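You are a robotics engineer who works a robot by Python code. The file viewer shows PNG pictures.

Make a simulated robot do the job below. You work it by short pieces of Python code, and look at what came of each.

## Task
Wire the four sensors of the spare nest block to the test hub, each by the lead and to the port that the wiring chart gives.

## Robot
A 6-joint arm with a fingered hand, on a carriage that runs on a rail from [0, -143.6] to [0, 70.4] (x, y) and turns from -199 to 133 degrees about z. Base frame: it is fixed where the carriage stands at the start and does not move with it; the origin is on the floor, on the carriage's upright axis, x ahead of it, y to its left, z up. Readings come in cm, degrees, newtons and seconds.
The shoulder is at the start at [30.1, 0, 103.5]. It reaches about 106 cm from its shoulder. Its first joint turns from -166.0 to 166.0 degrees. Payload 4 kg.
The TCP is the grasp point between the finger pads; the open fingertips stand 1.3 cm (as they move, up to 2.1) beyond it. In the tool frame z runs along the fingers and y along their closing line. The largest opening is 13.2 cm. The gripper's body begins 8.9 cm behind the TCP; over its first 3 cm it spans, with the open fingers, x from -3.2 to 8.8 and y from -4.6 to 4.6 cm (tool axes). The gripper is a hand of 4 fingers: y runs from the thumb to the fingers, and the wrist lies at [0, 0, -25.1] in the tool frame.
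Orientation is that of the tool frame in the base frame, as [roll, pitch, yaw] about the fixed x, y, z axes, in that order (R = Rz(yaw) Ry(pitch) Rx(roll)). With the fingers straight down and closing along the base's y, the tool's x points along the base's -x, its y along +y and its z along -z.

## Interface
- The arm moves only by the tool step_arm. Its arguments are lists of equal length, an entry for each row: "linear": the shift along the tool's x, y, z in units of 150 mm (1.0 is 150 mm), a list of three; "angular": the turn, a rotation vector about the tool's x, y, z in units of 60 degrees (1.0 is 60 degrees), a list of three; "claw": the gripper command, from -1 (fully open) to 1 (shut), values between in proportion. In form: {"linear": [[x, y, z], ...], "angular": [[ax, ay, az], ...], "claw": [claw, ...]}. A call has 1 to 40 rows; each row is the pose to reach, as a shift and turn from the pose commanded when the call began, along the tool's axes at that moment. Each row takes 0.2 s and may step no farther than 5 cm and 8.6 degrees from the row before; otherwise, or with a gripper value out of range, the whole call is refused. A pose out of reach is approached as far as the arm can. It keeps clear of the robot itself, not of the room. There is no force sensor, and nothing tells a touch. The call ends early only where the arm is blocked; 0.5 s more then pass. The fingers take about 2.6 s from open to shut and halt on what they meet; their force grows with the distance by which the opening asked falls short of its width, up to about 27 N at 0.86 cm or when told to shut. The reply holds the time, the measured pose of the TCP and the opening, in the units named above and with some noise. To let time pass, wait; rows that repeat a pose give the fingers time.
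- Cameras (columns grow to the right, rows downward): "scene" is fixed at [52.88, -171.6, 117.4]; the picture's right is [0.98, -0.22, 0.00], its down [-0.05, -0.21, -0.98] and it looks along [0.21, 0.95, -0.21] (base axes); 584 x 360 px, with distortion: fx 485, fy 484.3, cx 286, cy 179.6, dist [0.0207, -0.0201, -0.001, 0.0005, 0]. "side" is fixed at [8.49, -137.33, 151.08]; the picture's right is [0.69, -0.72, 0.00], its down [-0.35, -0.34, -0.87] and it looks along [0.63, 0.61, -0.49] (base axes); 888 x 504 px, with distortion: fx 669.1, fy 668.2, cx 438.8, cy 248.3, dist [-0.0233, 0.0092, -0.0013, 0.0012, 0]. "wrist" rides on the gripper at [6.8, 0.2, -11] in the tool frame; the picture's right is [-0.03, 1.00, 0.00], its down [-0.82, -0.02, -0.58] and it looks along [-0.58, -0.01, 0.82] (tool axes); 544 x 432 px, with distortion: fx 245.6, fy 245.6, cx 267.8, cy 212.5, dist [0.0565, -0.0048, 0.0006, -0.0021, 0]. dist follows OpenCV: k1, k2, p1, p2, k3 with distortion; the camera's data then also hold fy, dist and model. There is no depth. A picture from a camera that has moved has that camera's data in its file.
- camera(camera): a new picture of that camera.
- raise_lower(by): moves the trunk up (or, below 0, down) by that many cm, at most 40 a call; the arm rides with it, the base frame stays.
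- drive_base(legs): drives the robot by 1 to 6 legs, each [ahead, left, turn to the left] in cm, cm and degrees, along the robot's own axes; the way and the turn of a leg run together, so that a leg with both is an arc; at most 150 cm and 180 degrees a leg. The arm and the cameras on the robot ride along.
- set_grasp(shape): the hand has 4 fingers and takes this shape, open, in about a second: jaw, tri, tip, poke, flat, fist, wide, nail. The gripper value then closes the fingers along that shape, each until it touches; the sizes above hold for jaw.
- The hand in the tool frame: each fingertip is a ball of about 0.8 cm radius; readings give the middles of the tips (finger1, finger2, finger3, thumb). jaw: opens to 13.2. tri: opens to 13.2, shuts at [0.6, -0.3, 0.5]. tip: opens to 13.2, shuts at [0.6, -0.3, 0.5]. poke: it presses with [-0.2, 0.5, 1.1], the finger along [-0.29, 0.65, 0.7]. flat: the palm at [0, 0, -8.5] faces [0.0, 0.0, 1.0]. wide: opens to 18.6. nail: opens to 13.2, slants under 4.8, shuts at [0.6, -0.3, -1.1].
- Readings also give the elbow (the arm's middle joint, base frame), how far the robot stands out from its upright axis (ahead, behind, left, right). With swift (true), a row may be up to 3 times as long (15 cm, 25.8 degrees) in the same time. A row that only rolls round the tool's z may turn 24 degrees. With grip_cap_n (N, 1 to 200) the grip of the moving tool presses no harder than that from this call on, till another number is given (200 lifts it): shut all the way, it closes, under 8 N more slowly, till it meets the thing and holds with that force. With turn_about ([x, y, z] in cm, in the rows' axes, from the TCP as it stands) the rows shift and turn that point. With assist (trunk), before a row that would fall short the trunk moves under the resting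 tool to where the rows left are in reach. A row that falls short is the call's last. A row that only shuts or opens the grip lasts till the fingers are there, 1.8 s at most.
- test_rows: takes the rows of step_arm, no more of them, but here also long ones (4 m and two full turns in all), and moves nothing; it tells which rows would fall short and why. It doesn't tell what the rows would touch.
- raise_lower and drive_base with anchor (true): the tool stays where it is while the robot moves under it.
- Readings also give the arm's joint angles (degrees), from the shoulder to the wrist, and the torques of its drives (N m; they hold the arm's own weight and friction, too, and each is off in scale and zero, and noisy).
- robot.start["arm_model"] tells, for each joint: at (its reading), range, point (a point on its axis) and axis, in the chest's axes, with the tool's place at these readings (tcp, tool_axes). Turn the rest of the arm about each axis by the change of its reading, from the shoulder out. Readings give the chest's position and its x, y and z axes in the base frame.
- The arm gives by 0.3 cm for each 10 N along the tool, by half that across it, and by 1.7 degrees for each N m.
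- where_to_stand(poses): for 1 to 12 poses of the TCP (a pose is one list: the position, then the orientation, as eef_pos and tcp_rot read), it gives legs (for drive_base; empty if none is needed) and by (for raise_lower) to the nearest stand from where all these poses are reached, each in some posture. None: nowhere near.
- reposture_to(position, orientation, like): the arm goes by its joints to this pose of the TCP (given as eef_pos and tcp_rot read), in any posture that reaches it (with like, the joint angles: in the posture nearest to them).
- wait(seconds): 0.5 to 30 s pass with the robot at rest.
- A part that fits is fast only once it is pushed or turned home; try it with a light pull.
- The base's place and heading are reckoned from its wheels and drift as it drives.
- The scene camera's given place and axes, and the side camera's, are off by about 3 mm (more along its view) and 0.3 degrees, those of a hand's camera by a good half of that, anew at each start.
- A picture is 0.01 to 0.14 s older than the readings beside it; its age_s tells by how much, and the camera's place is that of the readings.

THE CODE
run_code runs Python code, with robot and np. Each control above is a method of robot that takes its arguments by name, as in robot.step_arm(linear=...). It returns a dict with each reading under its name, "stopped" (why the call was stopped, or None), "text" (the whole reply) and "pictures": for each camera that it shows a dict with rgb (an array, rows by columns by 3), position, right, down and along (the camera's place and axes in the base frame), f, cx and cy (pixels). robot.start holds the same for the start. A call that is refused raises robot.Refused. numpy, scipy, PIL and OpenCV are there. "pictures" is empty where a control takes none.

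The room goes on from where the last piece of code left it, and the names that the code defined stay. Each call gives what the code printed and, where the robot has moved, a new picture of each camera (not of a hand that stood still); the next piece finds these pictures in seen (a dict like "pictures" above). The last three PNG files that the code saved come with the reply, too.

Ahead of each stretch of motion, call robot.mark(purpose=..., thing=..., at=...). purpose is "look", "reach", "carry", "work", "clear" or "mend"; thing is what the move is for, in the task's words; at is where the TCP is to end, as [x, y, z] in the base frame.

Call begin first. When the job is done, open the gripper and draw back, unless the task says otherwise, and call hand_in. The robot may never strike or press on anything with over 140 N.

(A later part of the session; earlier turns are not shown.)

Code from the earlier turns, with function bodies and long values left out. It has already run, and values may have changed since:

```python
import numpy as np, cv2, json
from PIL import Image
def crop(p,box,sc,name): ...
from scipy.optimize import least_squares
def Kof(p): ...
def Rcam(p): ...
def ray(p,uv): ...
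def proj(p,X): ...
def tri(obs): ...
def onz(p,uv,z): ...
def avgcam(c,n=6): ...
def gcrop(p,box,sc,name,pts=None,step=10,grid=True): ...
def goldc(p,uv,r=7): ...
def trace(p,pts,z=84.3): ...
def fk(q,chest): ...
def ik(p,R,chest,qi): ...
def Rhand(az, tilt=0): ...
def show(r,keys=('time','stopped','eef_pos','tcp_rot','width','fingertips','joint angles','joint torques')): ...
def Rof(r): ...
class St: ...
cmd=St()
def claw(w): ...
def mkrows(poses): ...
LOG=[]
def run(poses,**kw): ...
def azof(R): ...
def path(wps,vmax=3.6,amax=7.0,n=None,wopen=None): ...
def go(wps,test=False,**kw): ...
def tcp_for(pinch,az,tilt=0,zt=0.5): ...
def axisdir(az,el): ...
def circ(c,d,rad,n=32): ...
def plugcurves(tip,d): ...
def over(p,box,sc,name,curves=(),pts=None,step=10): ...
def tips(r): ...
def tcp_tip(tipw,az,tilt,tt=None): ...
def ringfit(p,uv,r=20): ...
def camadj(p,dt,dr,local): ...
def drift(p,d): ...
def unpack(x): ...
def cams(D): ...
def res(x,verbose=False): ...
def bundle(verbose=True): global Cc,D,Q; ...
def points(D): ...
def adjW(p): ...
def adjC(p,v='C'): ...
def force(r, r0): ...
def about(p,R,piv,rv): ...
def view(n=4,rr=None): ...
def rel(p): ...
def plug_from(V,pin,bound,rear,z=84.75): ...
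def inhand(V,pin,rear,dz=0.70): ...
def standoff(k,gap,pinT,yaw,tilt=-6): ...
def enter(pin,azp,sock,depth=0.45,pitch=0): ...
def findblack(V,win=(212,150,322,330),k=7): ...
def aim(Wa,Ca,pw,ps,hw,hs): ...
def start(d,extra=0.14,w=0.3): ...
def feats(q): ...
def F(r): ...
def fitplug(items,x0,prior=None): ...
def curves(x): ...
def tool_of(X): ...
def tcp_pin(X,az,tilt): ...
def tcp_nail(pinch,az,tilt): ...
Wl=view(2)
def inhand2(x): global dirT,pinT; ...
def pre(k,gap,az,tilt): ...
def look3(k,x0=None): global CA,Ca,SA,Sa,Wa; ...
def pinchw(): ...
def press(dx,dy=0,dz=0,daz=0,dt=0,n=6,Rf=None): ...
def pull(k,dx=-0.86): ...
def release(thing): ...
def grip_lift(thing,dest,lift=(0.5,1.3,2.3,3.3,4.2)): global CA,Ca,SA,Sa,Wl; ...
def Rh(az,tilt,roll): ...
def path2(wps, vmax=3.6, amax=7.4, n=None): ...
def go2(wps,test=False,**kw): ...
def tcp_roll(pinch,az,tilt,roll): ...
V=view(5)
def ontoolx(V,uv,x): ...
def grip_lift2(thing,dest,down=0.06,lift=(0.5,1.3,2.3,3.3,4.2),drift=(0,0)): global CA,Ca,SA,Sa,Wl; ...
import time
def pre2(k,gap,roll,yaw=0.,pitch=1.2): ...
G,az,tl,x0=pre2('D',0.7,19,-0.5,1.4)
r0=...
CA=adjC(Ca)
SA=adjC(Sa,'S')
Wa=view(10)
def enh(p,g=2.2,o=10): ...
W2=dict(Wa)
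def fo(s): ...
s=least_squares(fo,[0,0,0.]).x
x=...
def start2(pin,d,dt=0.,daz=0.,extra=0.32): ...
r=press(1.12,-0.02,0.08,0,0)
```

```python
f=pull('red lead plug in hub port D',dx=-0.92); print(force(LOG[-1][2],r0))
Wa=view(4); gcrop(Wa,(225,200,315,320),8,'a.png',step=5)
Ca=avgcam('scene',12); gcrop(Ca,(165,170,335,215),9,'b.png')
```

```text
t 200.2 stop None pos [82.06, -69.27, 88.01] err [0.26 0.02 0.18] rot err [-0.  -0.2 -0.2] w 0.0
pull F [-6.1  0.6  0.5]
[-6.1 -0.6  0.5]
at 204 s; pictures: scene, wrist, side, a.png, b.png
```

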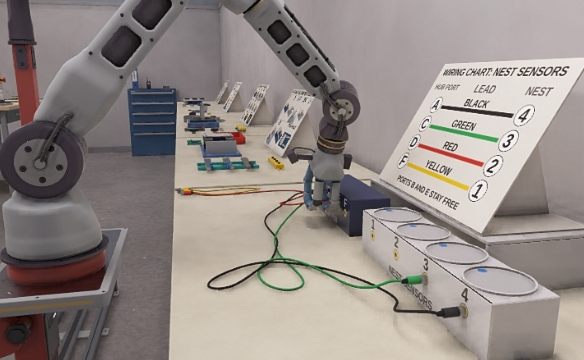

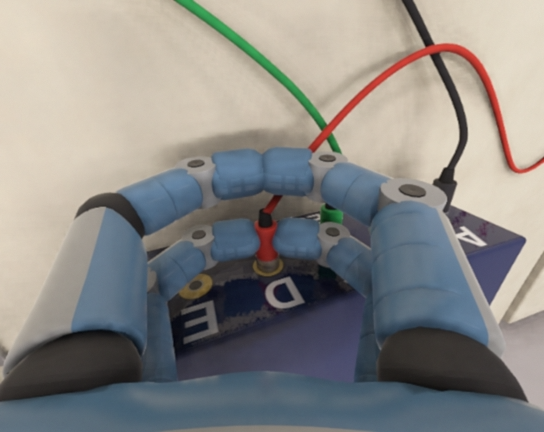

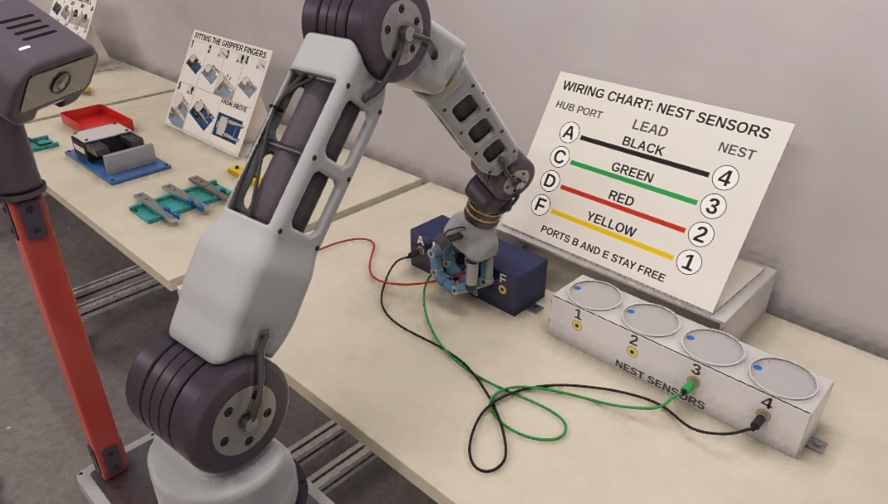

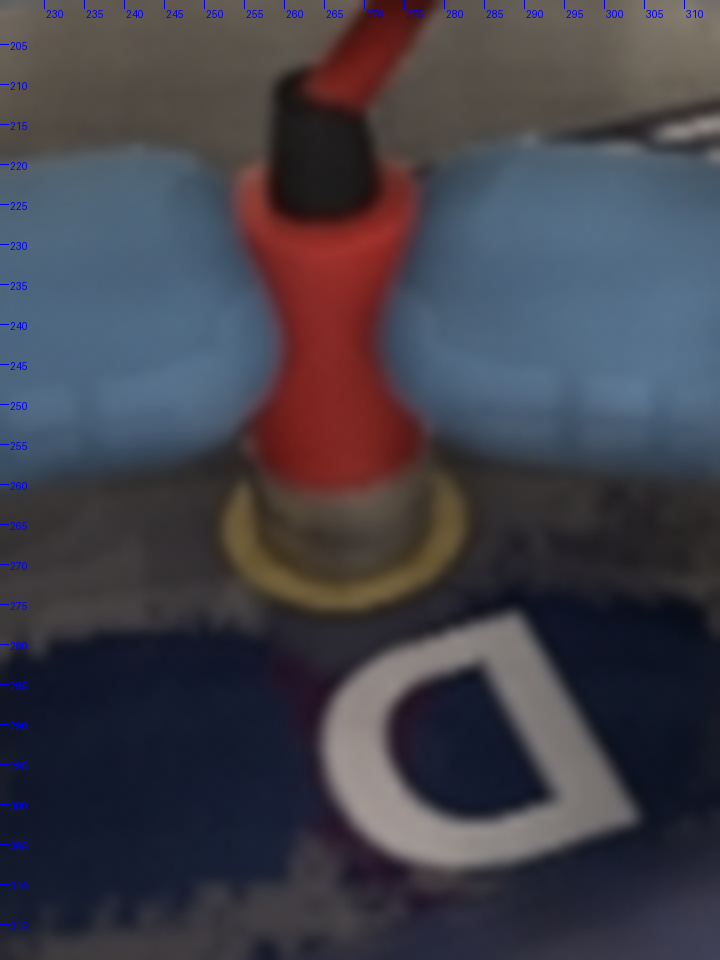

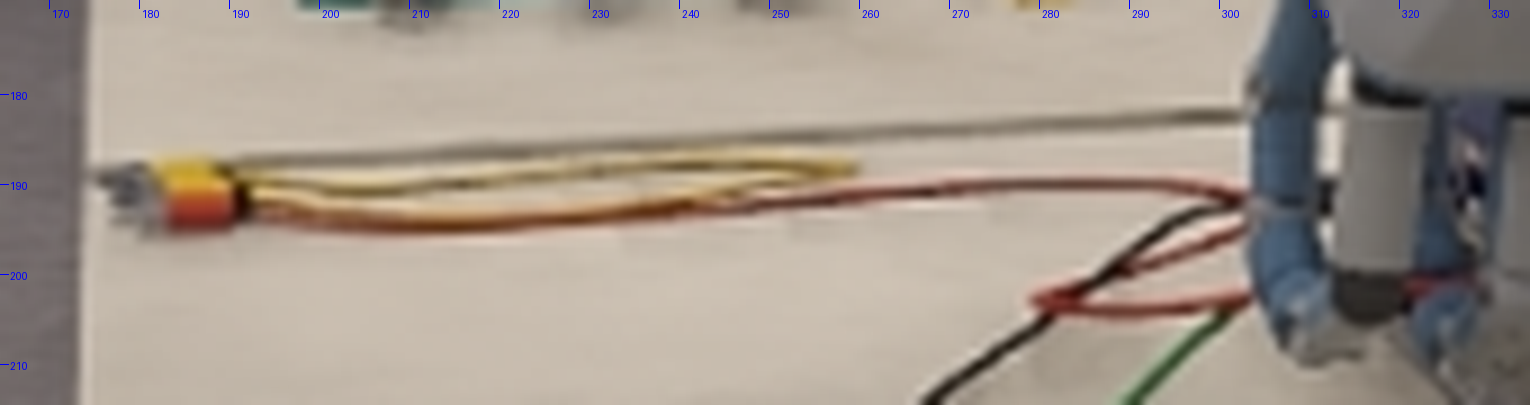

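```python
ims=[]
for i in range(4):
    Ca=avgcam('scene',6); ims.append(Image.fromarray(Ca['rgb']).crop((168,180,218,202)).resize((1000,440),Image.LANCZOS)); time.sleep(0.3)
out=Image.new('RGB',(2000,880))
for i,im in enumerate(ims): out.paste(im,((i%2)*1000,(i//2)*440))
out.save('a.png')
Ca=avgcam('scene',16); CA=adjC(Ca); gcrop(Ca,(168,180,208,202),32,'b.png',step=2)
Sa=avgcam('side',4); gcrop(Sa,(160,230,400,330),6,'c.png')
```

```text
at 210 s; pictures: a.png, b.png, c.png
```

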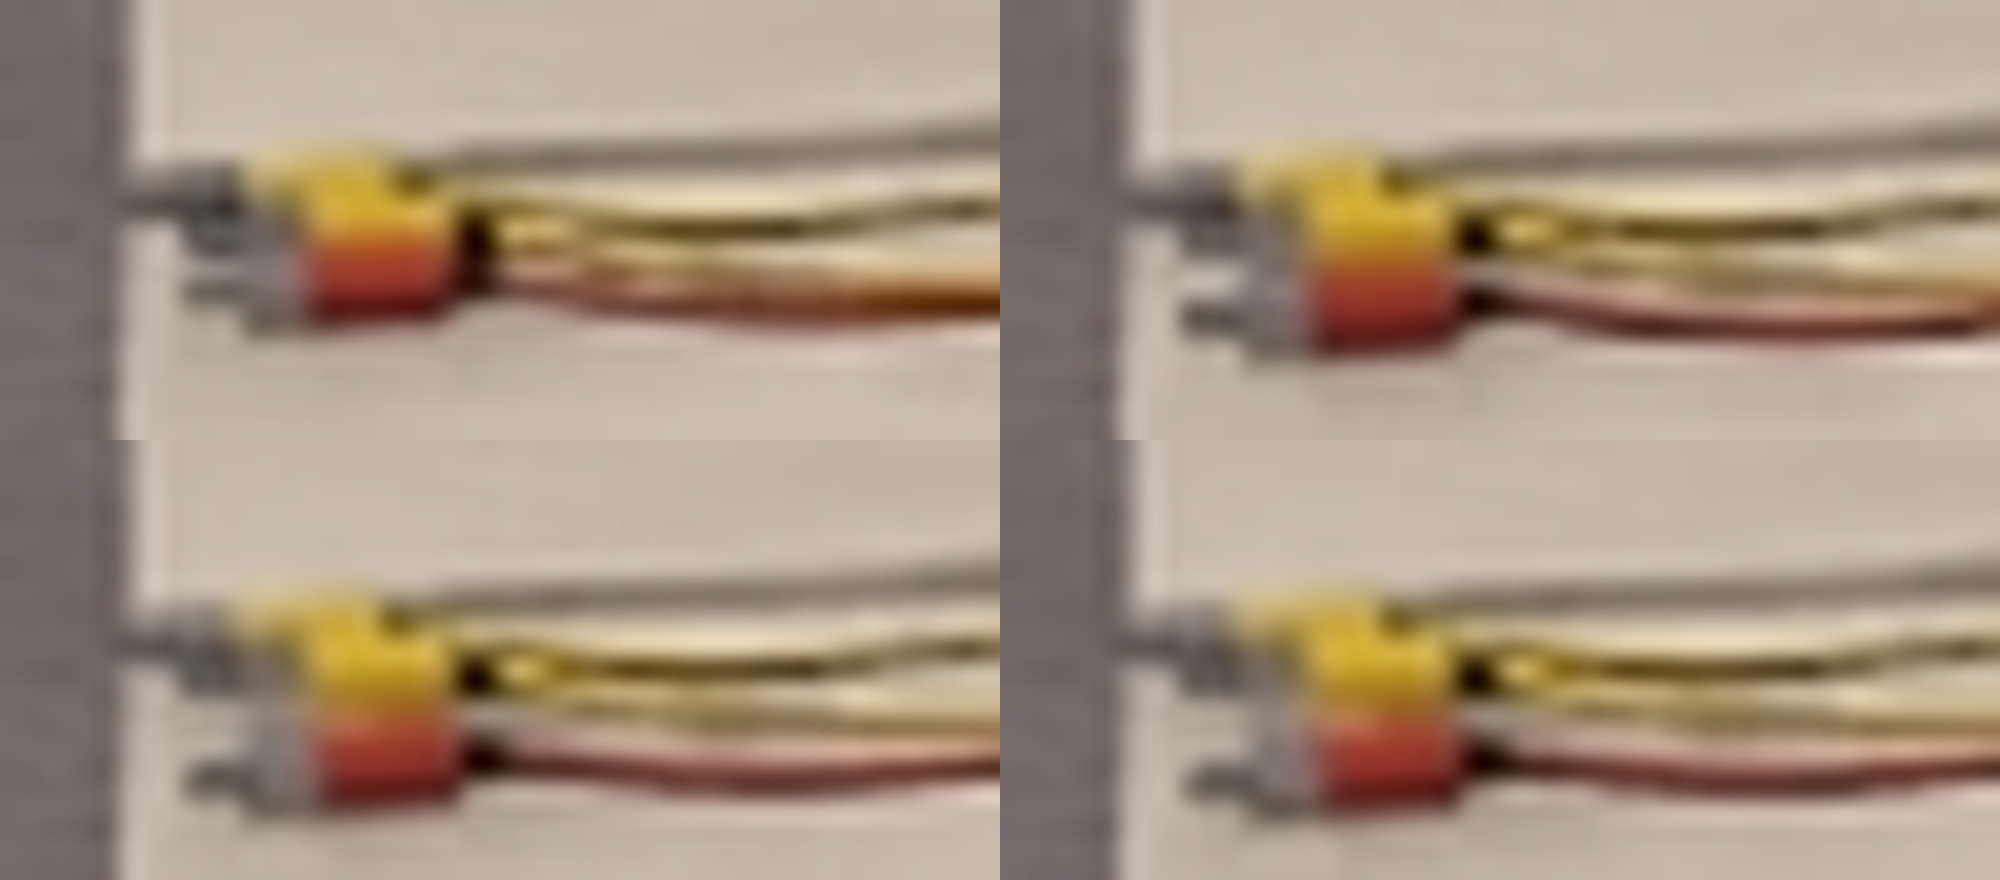

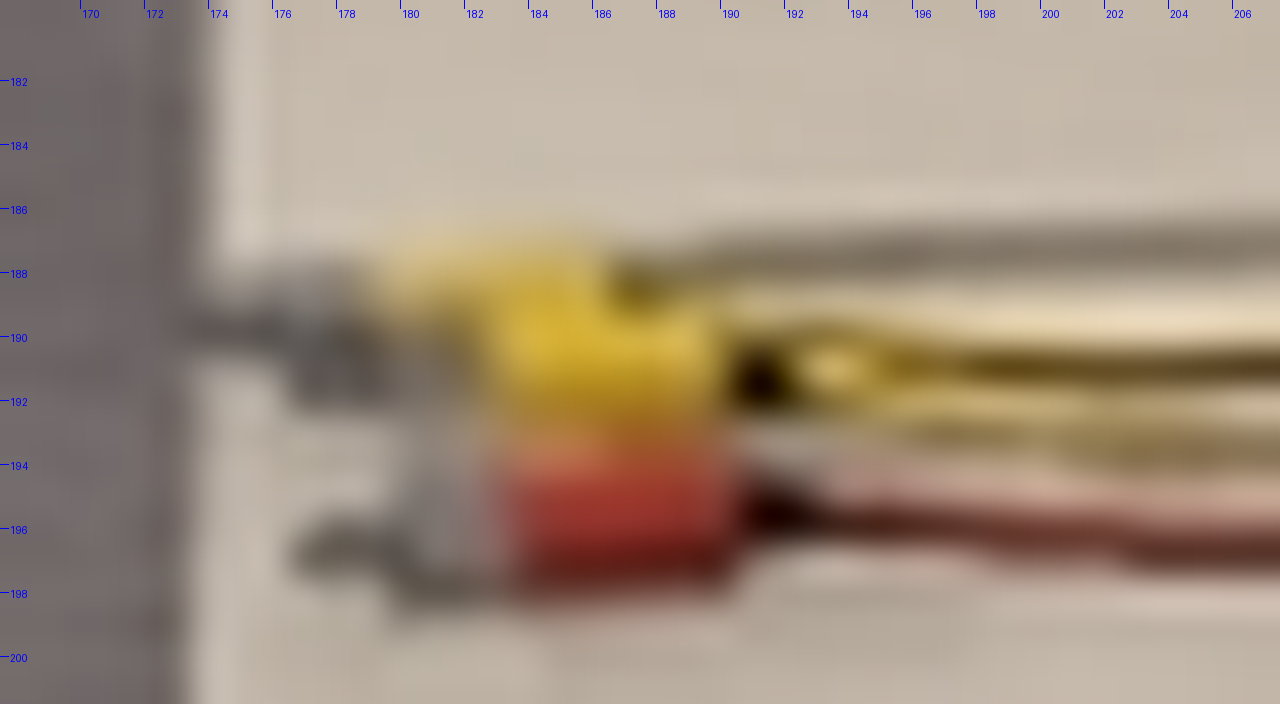

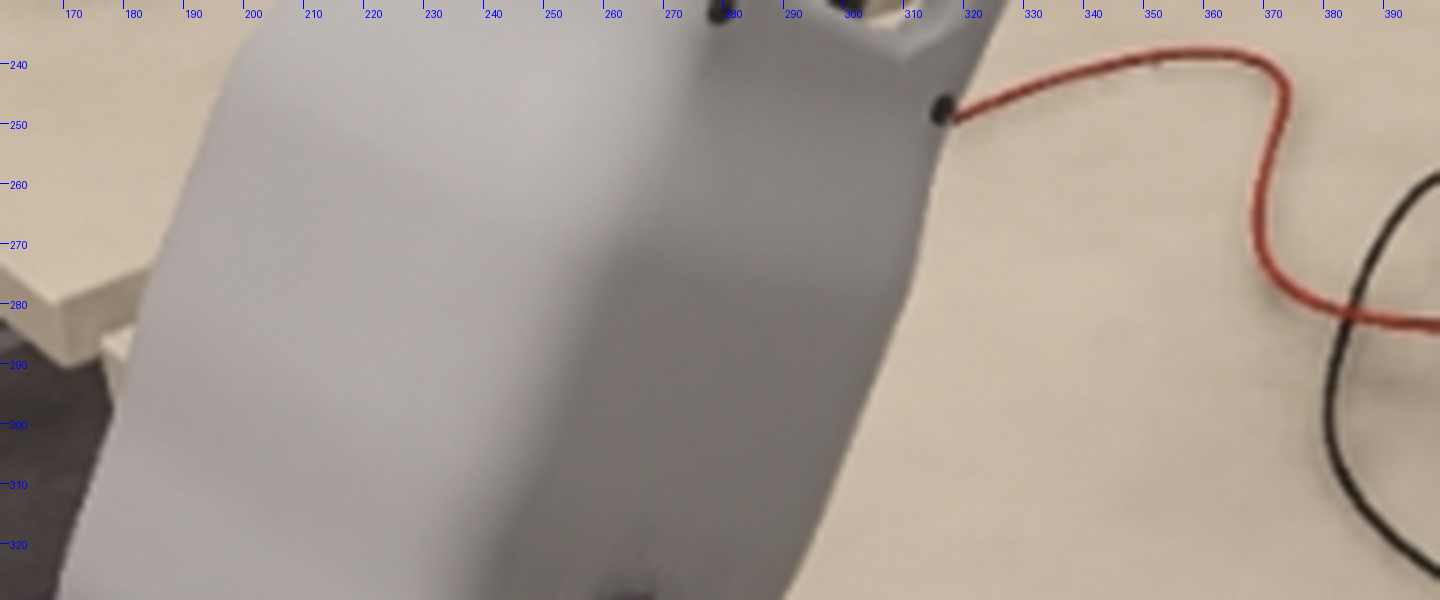

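```python
def plug_auto(V,color,guess,rad=3.0):
    im=V['rgb'].astype(float); R_,G_,B_=im[...,0],im[...,1],im[...,2]
    m=((R_>G_*1.7+10)&(R_>B_*1.7+10)) if color=='red' else ((R_>B_*1.8+15)&(G_>B_*1.5+10))
    m=cv2.morphologyEx(m.astype(np.uint8),cv2.MORPH_OPEN,cv2.getStructuringElement(cv2.MORPH_ELLIPSE,(11,11)))
    n,lab,st,cen=cv2.connectedComponentsWithStats(m); out=[]
    for i in range(1,n):
        c=onz(V,cen[i],85.0)
        if st[i,4]>150 and np.linalg.norm(c[:2]-np.array(guess)[:2])<rad:
            vv,uu=np.nonzero(lab==i); P=np.array([onz(V,(u,v),85.0)[:2] for u,v in list(zip(uu,vv))[::3]])
            w,e=np.linalg.eigh(np.cov(P.T)); out.append((c.round(2),round(np.degrees(np.arctan2(e[1,1],e[0,1]))%180,1),st[i,4],np.sqrt(12*w).round(2)))
    return out
print('check on the earlier picture',plug_auto(V,'red',(54.2,-42.4)))
for nm,a,b in [('R1',(177.3,196.8),(192.5,195.5)),('Y2',(177,191.5),(192.2,191.3)),('Y1',(174,189.8),(188.5,188.6))]: print(nm,onz(CA,a,84.95).round(1),onz(CA,b,84.95).round(1))
r=release('red lead plug in hub port D'); print(r['fingertips'])
Cq=adjC(avgcam('scene',2)); im=Cq['rgb'].astype(float)[185:215,180:196]; m=(im[...,0]>1.6*im[...,1])&(im[...,0]>1.8*im[...,2])&(im[...,0]>90)
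vv,uu=np.nonzero(m); c=onz(Cq,(uu.mean()+180,vv.mean()+185),84.95); print('red body now',c.round(2),m.sum())
if not(52<c[0]<57 and -48<c[1]<-37): c=np.array([54.0,-40.7,84.95])
T=tcp_roll(c,-172,-8,-4); H=(T[0],T[1],87.0)
robot.mark(purpose='reach',thing='second red lead plug',at=[float(v) for v in T.round(1)])
up=cmd.p-2.9*cmd.R[:,2]*np.array([0,1,1])+np.array([-0.35,0,0])
wp=[(*up,cmd.az,cmd.tilt,19,2.0),(76.5,-66,94,-22,-8,14,2.0),(64,-54,94.5,-100,-8,4,2.0),(H[0]+0.8,H[1]-1.5,90.6,-163,-8,-4,2.0),(*H,-172,-8,-4,2.0)]
r=go2(wp); print(F(r),r['fingertips'],r['joint angles'])
V=view(2); gcrop(V,(130,150,350,300),6,'a.png',step=5); print(plug_auto(V,'red',c)); print(plug_auto(V,'yellow',(54,-34),6))
```

```text
check on the earlier picture [(array([ 53.92, -42.42,  85.  ]), np.float64(0.6), np.int32(511), array([1.07, 2.15]))]
R1 [ 51.1 -40.7  85. ] [ 55.1 -40.1  85. ]
Y2 [ 51.  -34.4  85. ] [ 55.2 -35.1  85. ]
Y1 [ 50.1 -32.1  85. ] [ 54.2 -31.5  85. ]
t 211.7 stop None pos [82.02, -69.42, 88.01] err [ 0.07 -0.13  0.18] rot err [ 0.1  0.  -0. ] w 1.99
[[1.82, 1.83, -1.08], [-1.86, 1.91, -1.1], [-1.76, -1.8, -1.15], [1.76, -1.83, -1.11]]
red body now [ 53.6  -40.31  84.95] 31
t 218.5 stop None pos [55.57, -40.06, 87.06] err [-0.02 -0.08  0.06] rot err [-0.1 -0.   0. ] w 2.0
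[-0.3  0.1 -0.8] [[1.82, 1.83, -1.08], [-1.82, 1.85, -1.11], [-1.82, -1.82, -1.0], [1.76, -1.83, -1.11]] [-61.3, 24.6, 0.0, 120.3, -8.9, 27.4, 151.1]
[]
[]
at 219 s; pictures: scene, wrist, side, a.png
```

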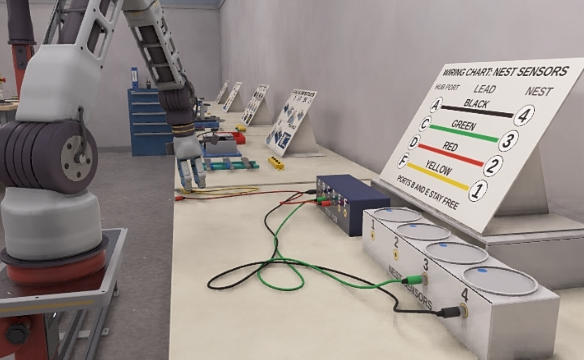

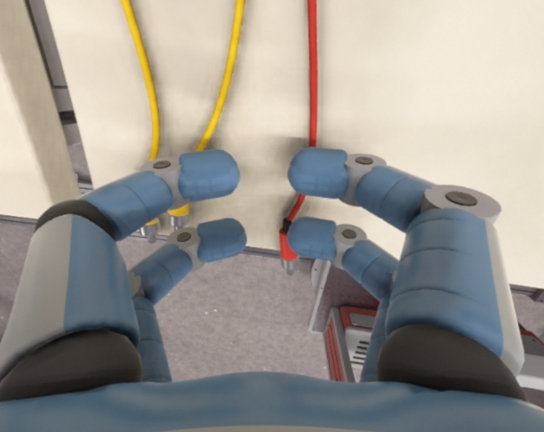

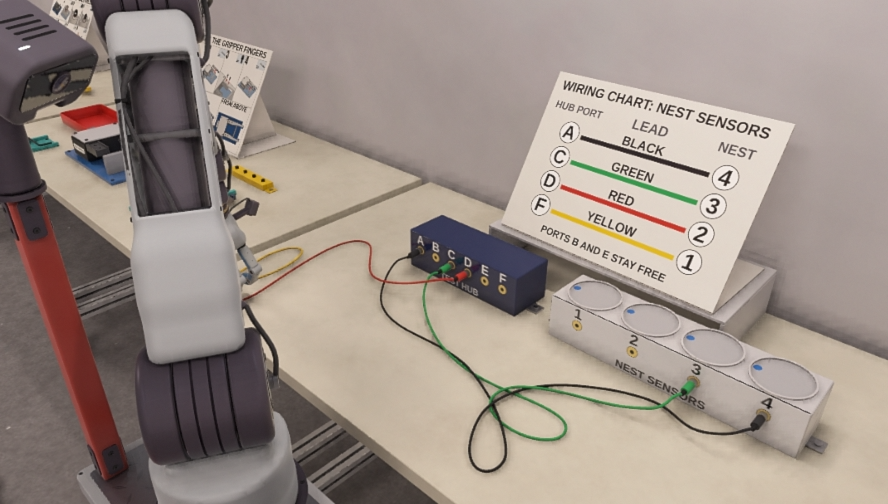

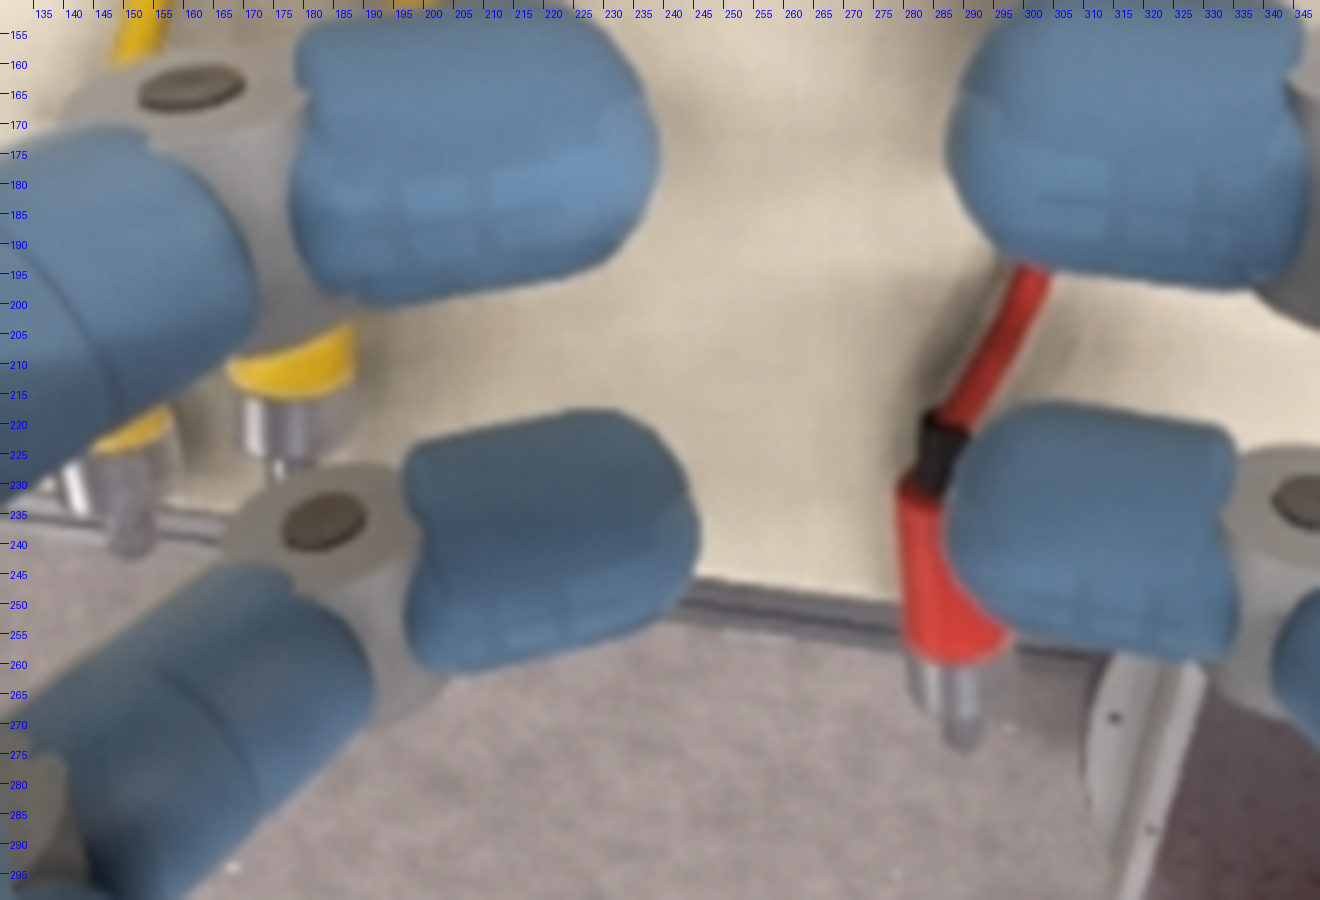

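```python
def bound_auto(V,u0,u1,v0=205,v1=330):
    im=V['rgb'][v0:v1,u0:u1].astype(float); m=(im[...,0]>1.7*im[...,1]+10)&(im[...,0]>1.7*im[...,2]+10)&(im[...,0]>100)
    m=cv2.morphologyEx(m.astype(np.uint8),cv2.MORPH_OPEN,np.ones((7,7),np.uint8))
    n,lab,st,cen=cv2.connectedComponentsWithStats(m)
    if n<2: return None
    i=1+np.argmax(st[1:,4]); vv,uu=np.nonzero(lab==i); vm=vv.max(); s=vv>=vm-6
    return np.array([(uu[s].min()+uu[s].max())/2+u0,vm+v0+1.0]),st[i,4]
V0=V; V1=view(1); Cq=adjC(avgcam('scene',1))
p_old,az=plug_from(V0,(290,271.3),(288.5,260),(287,234),84.95); d=axisdir(az,0)
b0=bound_auto(V0,240,330); b1=bound_auto(V1,240,330); print(b0,b1)
im=Cq['rgb'].astype(float)[185:235,160:186]; m=(im[...,0]>1.6*im[...,1])&(im[...,0]>1.8*im[...,2])&(im[...,0]>90); vv,uu=np.nonzero(m); print('scene red',uu.mean()+160,vv.mean()+185,vv.max()+185,m.sum())
ok=b1 is not None and vv.max()+185<=202
if ok:
    B0=onz(V0,b0[0],85.55); B1=onz(V1,b1[0],85.55); vel=(B1-B0)/3.0; print('moved',(B1-B0).round(2))
    P=p_old+(B1-B0); ah=float(np.clip(az-4,-180,-165)); T=tcp_roll(P+vel*1.5,ah,-8,0)
    robot.mark(purpose='reach',thing='second red lead plug',at=[float(T[0].round(1)),float(T[1].round(1)),83.9])
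    r=go2([(T[0]+.3,T[1],86.3,ah,-8,0,2.0),(T[0],T[1],85.45,ah,-8,0,2.0)],vmax=1.8)
    V2=view(1); b2=bound_auto(V2,235,300); print(b2)
    if b2 is not None:
        B2=onz(V2,b2[0],85.55); print('moved',(B2-B1).round(2))
        if np.linalg.norm(B2-B1)<0.9:
            P=np.r_[(B2-d*1.17)[:2],84.95]+np.r_[((B2-B1)*0.7)[:2],0]*(np.linalg.norm(B2-B1)>0.25); T=tcp_roll(P,ah,-8,0); T[2]=83.87; print('pinch',P.round(2))
            r=go2([(T[0],T[1],85.0,ah,-8,0,2.0),(*T,ah,-8,0,2.0)],n=3); print(F(r))
            V3=view(1); b3=bound_auto(V3,240,292); print(b3)
            if b3 is not None and abs(b3[0][0]-267)<11 and 255<b3[0][1]<275:
                r=grip_lift2('second red lead plug to nest socket 2',[81.5,-102.8,87.6],down=0,drift=(0.6,0))
            else: gcrop(V3,(200,170,350,320),6,'a.png',step=5)
        else: gcrop(V2,(200,170,350,320),6,'a.png',step=5)
else:
    gcrop(V1,(200,170,380,340),6,'a.png',step=5); gcrop(Cq,(150,170,220,235),14,'b.png',step=5)
```

```text
pin-bound 1.48 body 2.05 az -167.9 pinch [ 51.5  -41.77  84.95]
(array([287., 260.]), np.int32(169)) (array([287., 260.]), np.int32(234))
scene red 178.66666666666666 197.47619047619048 199 21
moved [0. 0. 0.]
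t 219.7 stop None pos [53.39, -41.44, 85.68] err [-0.11  0.05  0.23] rot err [0.1 0.1 0.1] w 2.0
(array([269., 244.]), np.int32(606))
moved [ 0.08 -0.15  0.  ]
pinch [ 51.59 -41.8   84.95]
t 220.6 stop None pos [53.64, -41.65, 84.04] err [ 0.05 -0.13  0.17] rot err [0.1 0.1 0.1] w 2.0
[ 0.4 -0.1 -3.1]
(array([273., 264.]), np.int32(712))
t 222.6 stop None pos [53.62, -41.63, 84.04] err [ 0.03 -0.11  0.17] rot err [0.1 0.1 0.1] w 0.0
[ 0.6 -0.2 -2.8] [[1.71, 0.5, -0.75], [-1.76, 1.39, -1.17], [-1.8, -1.16, -1.14], [1.78, -0.59, -0.93]]
t 223.4 stop None pos [53.54, -41.47, 84.17] err [-0.05  0.05  0.22] rot err [0.1 0.1 0.1] w 0.0
[ 0.1 -0.2 -1.8] [[1.75, 0.38, -0.98], [-1.76, 1.09, -1.29], [-1.79, -0.94, -1.17], [1.83, -0.51, -1.05]]
t 224.8 stop None pos [54.2, -41.53, 88.2] err [ 0.01 -0.01  0.05] rot err [0.2 0.1 0.1] w 0.0
[ 0.  -0.6  0.1] [[1.75, 0.38, -0.98], [-1.76, 1.09, -1.29], [-1.79, -0.94, -1.17], [1.83, -0.51, -1.05]]
at 225 s; pictures: scene, wrist, side, a.png, b.png, c.png
```

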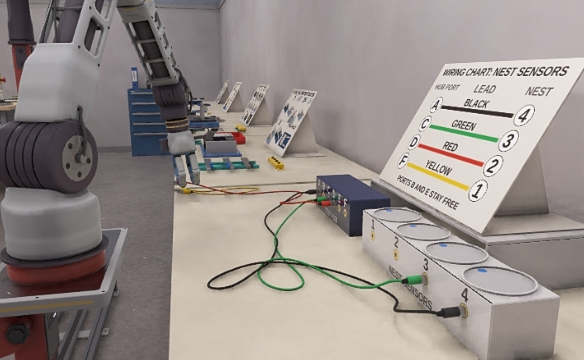

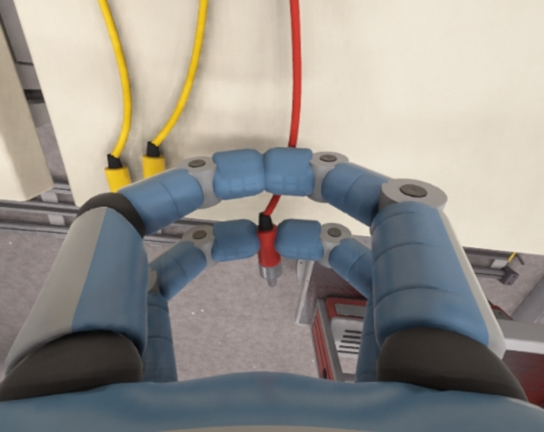

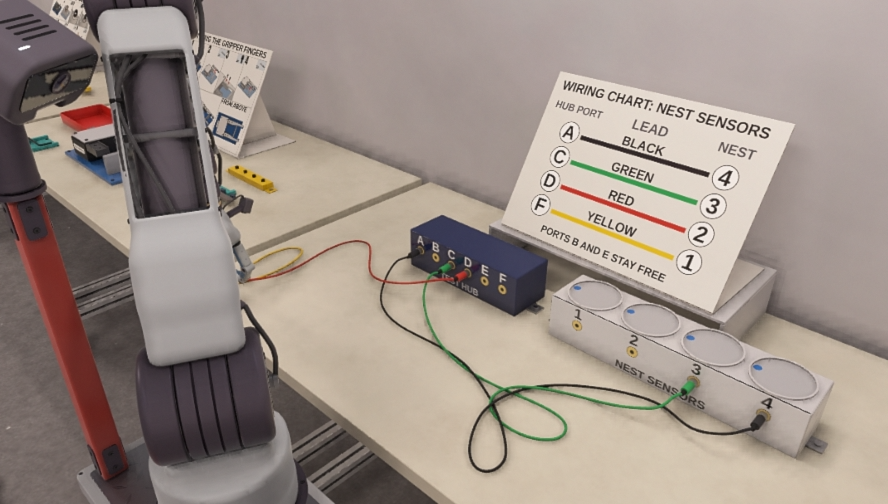

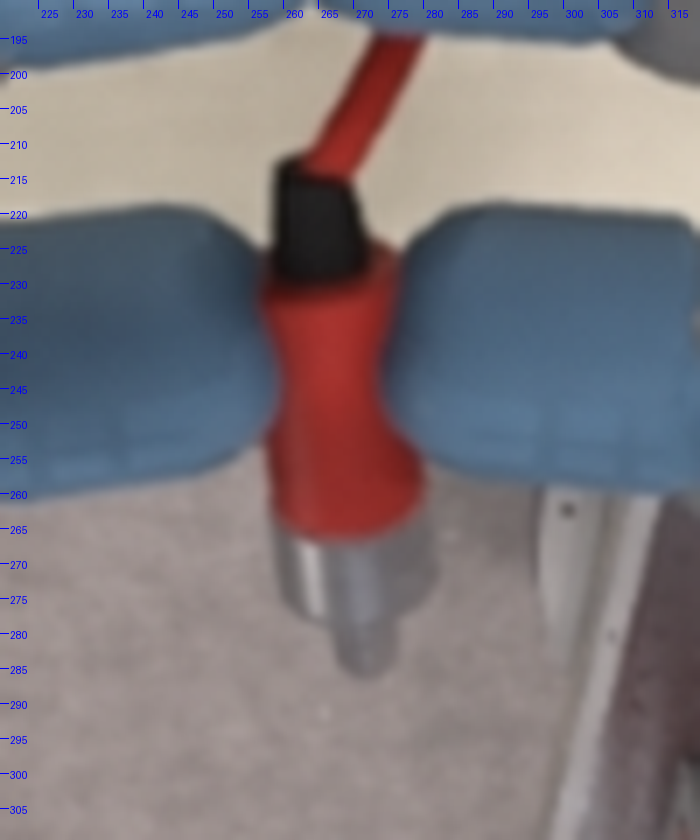

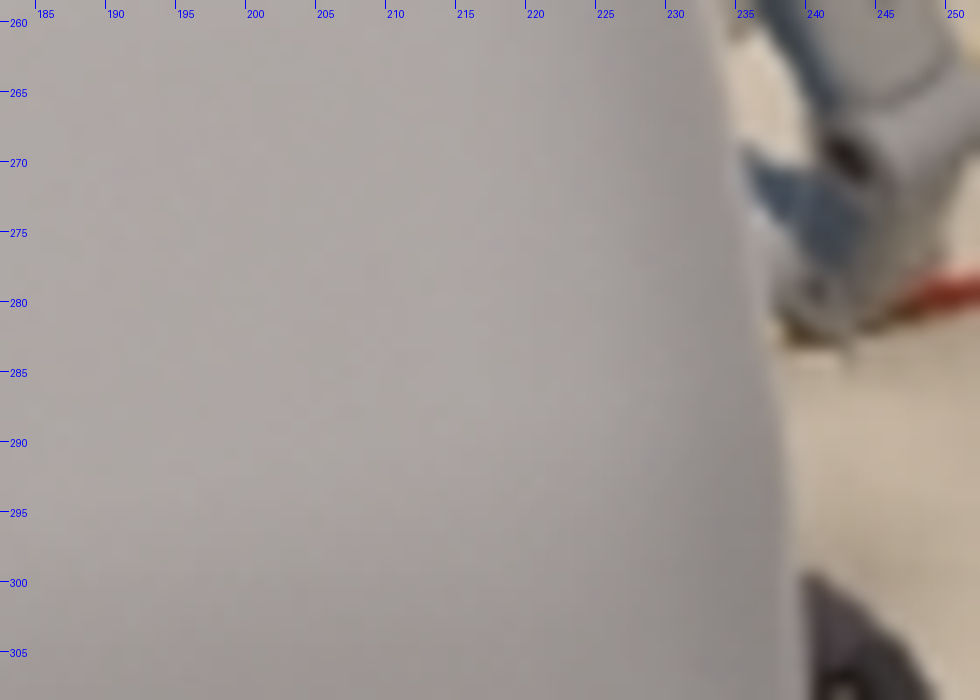

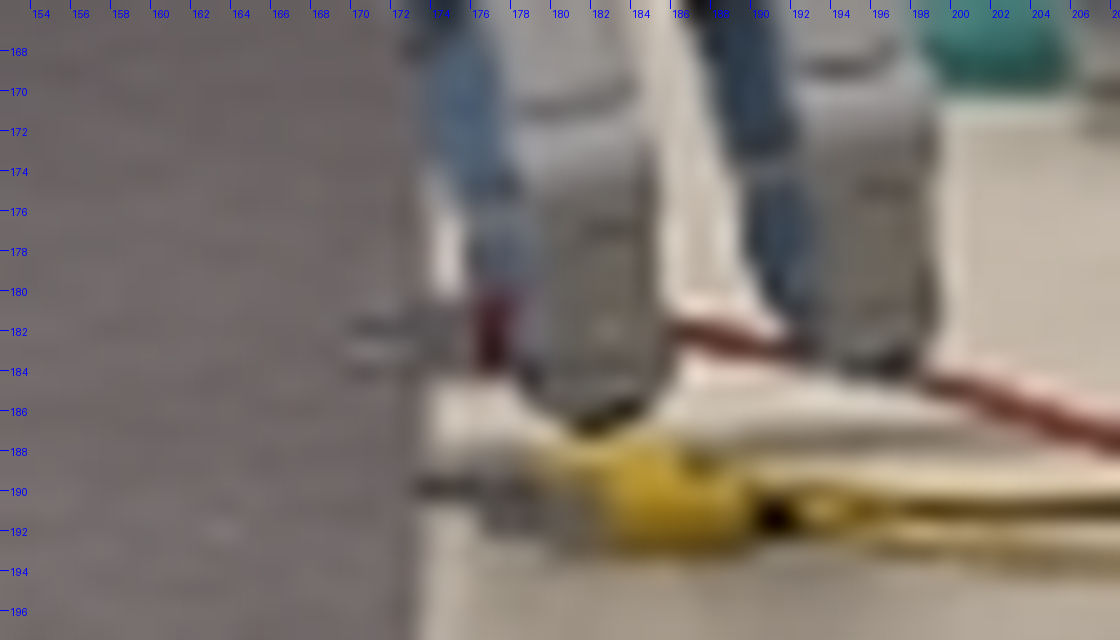

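```python
x=fitplug([(Wl,'pin',(271.7,282.2),.5),(Wl,'tailc',(263.7,213.3),.7),(Wl,'bound',(268,266.7),.5),(CA,'pin',(170.7,182.9),.4),(CA,'tailc',(186.2,181.9),.5)],np.array([49.5,-42.2,89.1,-168,0.]))
inhand2(x)
Wy=view(4); gcrop(Wy,(30,100,230,260),6,'a.png',step=5)
for nm,V_ in [('V0',V0)]:
    print('Y2',onz(V_,(179,228),84.95).round(2),onz(V_,(178.5,215.7),85.55).round(2),'Y1',onz(V_,(151.3,239),84.95).round(2),onz(V_,(148,224.5),85.55).round(2))
print('tails',onz(Wy,(152,145),84.95).round(2),onz(Wy,(113,157),84.95).round(2))
print('edge',[onz(Wy,uv,84.33).round(2) for uv in [(55,170),(40,90),(20,20)]])
```

```text
pin [ 49.38 -42.45  89.41] az -167.7 pitch 2.0 res [ 0.  -0.2 -0.   0.1  0.6 -1.9 -1.1 -0.2 -0.8]
pinT [-4.6   0.24 -1.86] yaw/pitch for an upright hand [4.3 9.8] axis at pinch [-1.8   0.03 -1.38] s 3.09
Y2 [ 51.35 -34.44  84.95] [ 52.66 -34.71  85.55] Y1 [ 50.16 -32.48  84.95] [ 51.71 -32.72  85.55]
tails [ 55.12 -34.61  84.95] [ 54.09 -32.25  84.95]
edge [array([ 52.56, -28.23,  84.33]), array([ 57.16, -28.75,  84.33]), array([ 60.18, -28.84,  84.33])]
at 225 s; pictures: a.png
```

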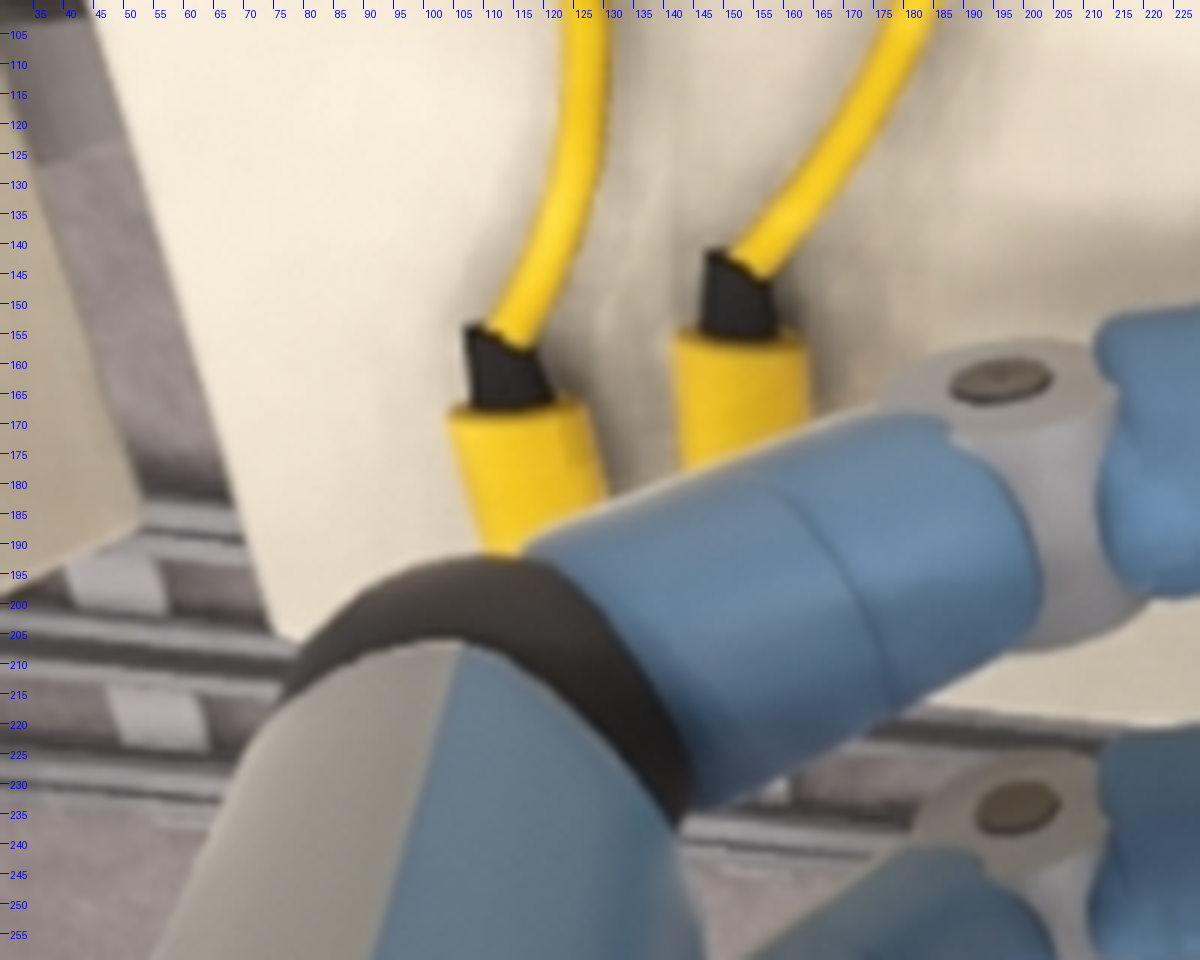

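```python
pinT=np.array([-4.6,0.23,-1.83])
G,az,tl,x0=pre2('2',0.7,0,0.6,1.6); print(G,az,tl)
wp=[(55.5,-45.5,91.3,-158,-8,0,0),(62,-66,95.3,-95,-8,0,0),(72,-95,94.5,-24,-8,0,0),(G[0]-1.6,G[1]+0.1,G[2]+0.35,az,tl,0,0),(*G,az,tl,0,0)]
t=go2(wp,test=True,vmax=2.9)
if 'every row is in reach' in t['text']:
    r=go2(wp,vmax=2.9); r0=r; print(F(r),r['fingertips'],r['joint angles'])
    look3('2',x0)
```

```text
[  80.22687981 -102.69813252   87.60128851] -3.5934433603295357 -8.26851024540053
28 would fall short: row 1, 2, 3, 4, 5, 6, 7, 8, 9, 10, 11, 12, 13, 14, 15, 16, 17, 18, 19, 20, 21, 22, 23, 24 (row 1: the arm would meet the robot's body; short by 0.6 cm and 1.0 degrees; another posture of the arm reaches the last pose; with assist the robot looks for a place from which the rows are in reach)
fingertips at the last pose, as now bent (base frame): [[78.6, -102.3, 88.8], [82.2, -101.8, 88.6], [82.1, -103.9, 88.5], [78.5, -103.2, 88.8]]
at 225 s; pictures: scene, wrist, side
```

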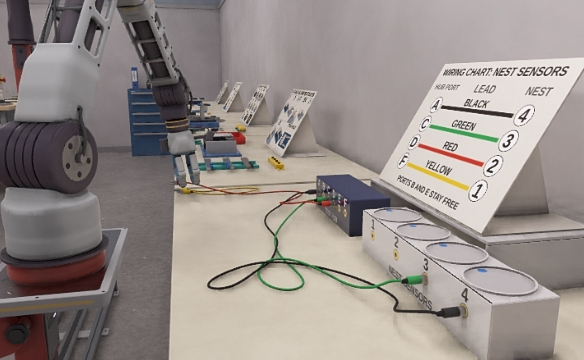

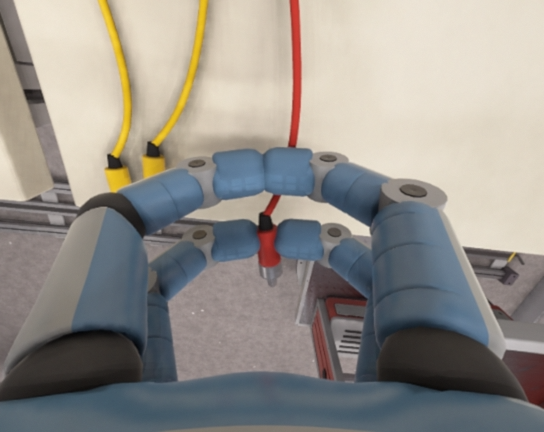

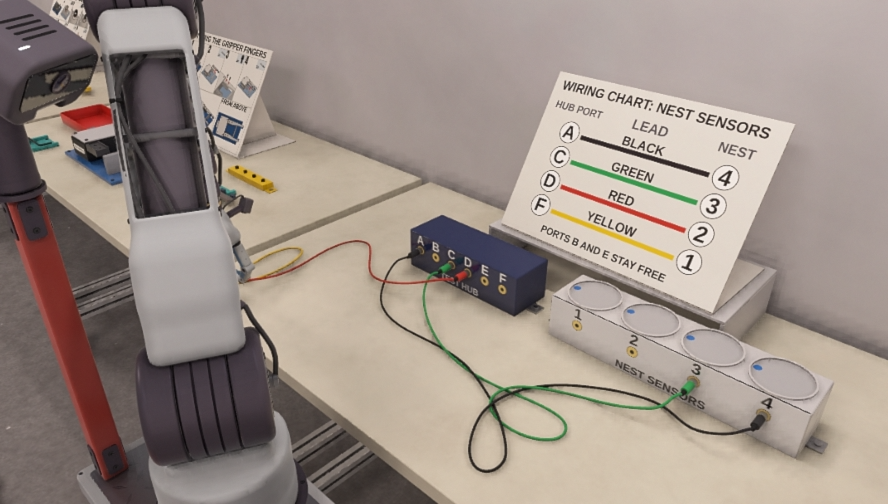

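```python
rr=LOG[-1][2]; print(rr['joint angles'],rr.get('elbow')); print(cmd.p,cmd.az,cmd.tilt,cmd.roll)
print([ (j['range']) for j in robot.start['arm_model']['joints']] if 'joints' in robot.start['arm_model'] else robot.start['arm_model'])
poses,_=path2(wp,vmax=2.9); print([(p.round(2)) for p,R,w in poses[:3]])
for dp,da in [((0,0,0),0),((0,0,1),0),((1,0,0),0),((0,-1,0),0),((0,0,0),5),((2,0,2),0),((0,-3,2),7)]:
    t=robot.test_rows(**mkrows([(cmd.p+np.array(dp),Rh(cmd.az+da,-8,0),0)])); print(dp,da,t['text'].split('\n')[0])
```

```text
[-63.0, 22.8, 0.0, 121.0, -12.1, 32.1, 155.0] [39.15, -64.81, 141.05]
[ 54.18642465 -41.52481682  88.15      ] -171.93238950856556 -8.0 0.0
{'at': [60.54, -12.52, 0.0, 125.04, 0.0, 67.48, -150.54], 'range': [[-164.0, 164.0], [-84.0, 118.0], [0.0, 0.0], [2.0, 147.0], [-164.0, 164.0], [-115.0, 115.0], [-172.0, 172.0]], 'point': [[0.0, 0.0, -16.25], [0.0, 0.0, 0.0], [-1.36, 2.4, 12.42], [-2.6, 4.6, 42.26], [3.62, -6.41, 41.35], [15.24, -26.98, 31.56], [15.24, -26.98, 24.56]], 'axis': [[0.0, 0.0, -1.0], [0.8707, 0.4918, 0.0], [0.0, 0.0, 0.0], [0.8707, 0.4918, 0.0], [0.4543, -0.8043, -0.383], [0.8707, 0.4918, -0.0001], [-0.0001, 0.0, -1.0]], 'slides': [False, False, False, False, False, False, False], 'tcp': [15.24, -26.98, 6.42], 'tool_axes': [[-1.0, 0.0, 0.0001], [0.0, 1.0, 0.0], [-0.0001, 0.0, -1.0]]}
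[array([ 54.32, -41.94,  88.54]), array([ 54.74, -43.19,  89.72]), array([ 55.41, -45.24,  91.19])]
(0, 0, 0) 0 every row is in reach
(0, 0, 1) 0 would fall short: row 1 (row 1: the arm would meet the robot's body; short by 1.0 cm and 0.0 degrees; the last pose is in reach with the trunk moved by 5.0 cm; with assist the robot looks for a place from which the rows are in reach)
(1, 0, 0) 0 every row is in reach
(0, -1, 0) 0 would fall short: row 1 (row 1: the arm would meet the robot's body; short by 1.0 cm and 0.0 degrees; the last pose is in reach with the trunk moved by 5.0 cm; with assist the robot looks for a place from which the rows are in reach)
(0, 0, 0) 5 would fall short: row 1 (row 1: the arm would meet the robot's body; short by 0.0 cm and 3.0 degrees; the last pose is in reach with the trunk moved by 5.0 cm; with assist the robot looks for a place from which the rows are in reach)
(2, 0, 2) 0 every row is in reach
(0, -3, 2) 7 would fall short: row 1 (row 1: the arm would meet the robot's body; short by 3.6 cm and 7.0 degrees; the last pose is in reach with the trunk moved by 5.0 cm; with assist the robot looks for a place from which the rows are in reach)
at 225 s; pictures: scene, wrist, side
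```

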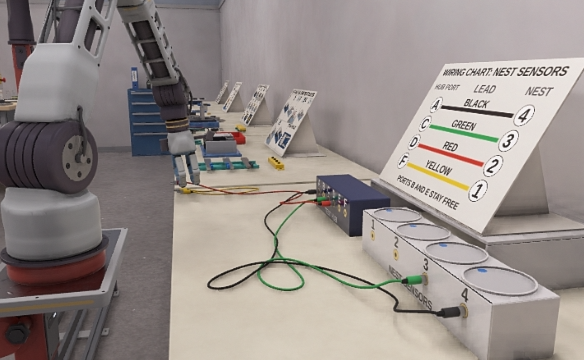

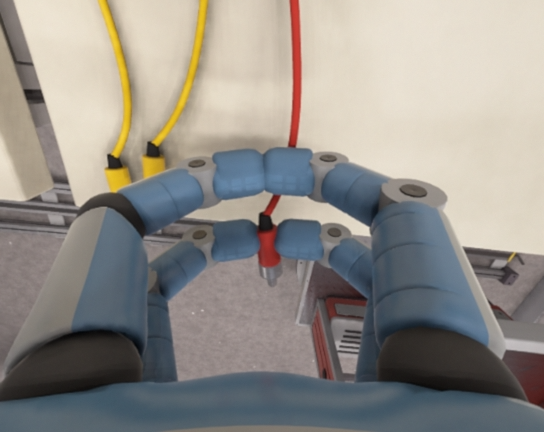

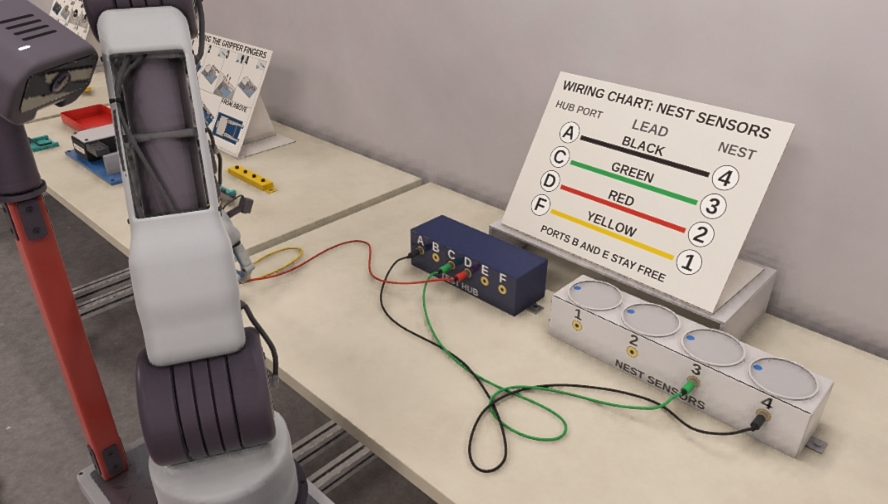

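```python
wp=[(58.5,-43.5,90.8,-163,-8,0,0),(65.5,-64,95.0,-98,-8,0,0),(72.5,-95,94.5,-24,-8,0,0),(G[0]-1.6,G[1]+0.1,G[2]+0.35,az,tl,0,0),(*G,az,tl,0,0)]
t=go2(wp,test=True,vmax=2.9)
if 'every row is in reach' in t['text']:
    r=go2(wp,vmax=2.9); r0=r; print(F(r),r['fingertips'],r['joint angles'])
    look3('2',x0)
```

```text
29 every row is in reach
fingertips at the last pose, as now bent (base frame): [[78.6, -102.3, 88.8], [82.2, -101.8, 88.6], [82.1, -103.9, 88.5], [78.5, -103.2, 88.8]]
t 231.0 stop None pos [80.09, -102.76, 87.42] err [-0.14 -0.06 -0.18] rot err [ 0.1 -0.2 -0. ] w 0.0
[ 0.4  0.1 -0.3] [[1.75, 0.38, -0.98], [-1.76, 1.09, -1.29], [-1.79, -0.94, -1.17], [1.83, -0.51, -1.05]] [20.7, 35.3, 0.0, 99.2, -2.8, 53.5, -105.2]
predicted in wrist: pin [272.  281.4] socket [273.3 293.8]
at 231 s; pictures: scene, wrist, side, a.png, b.png, c.png
```

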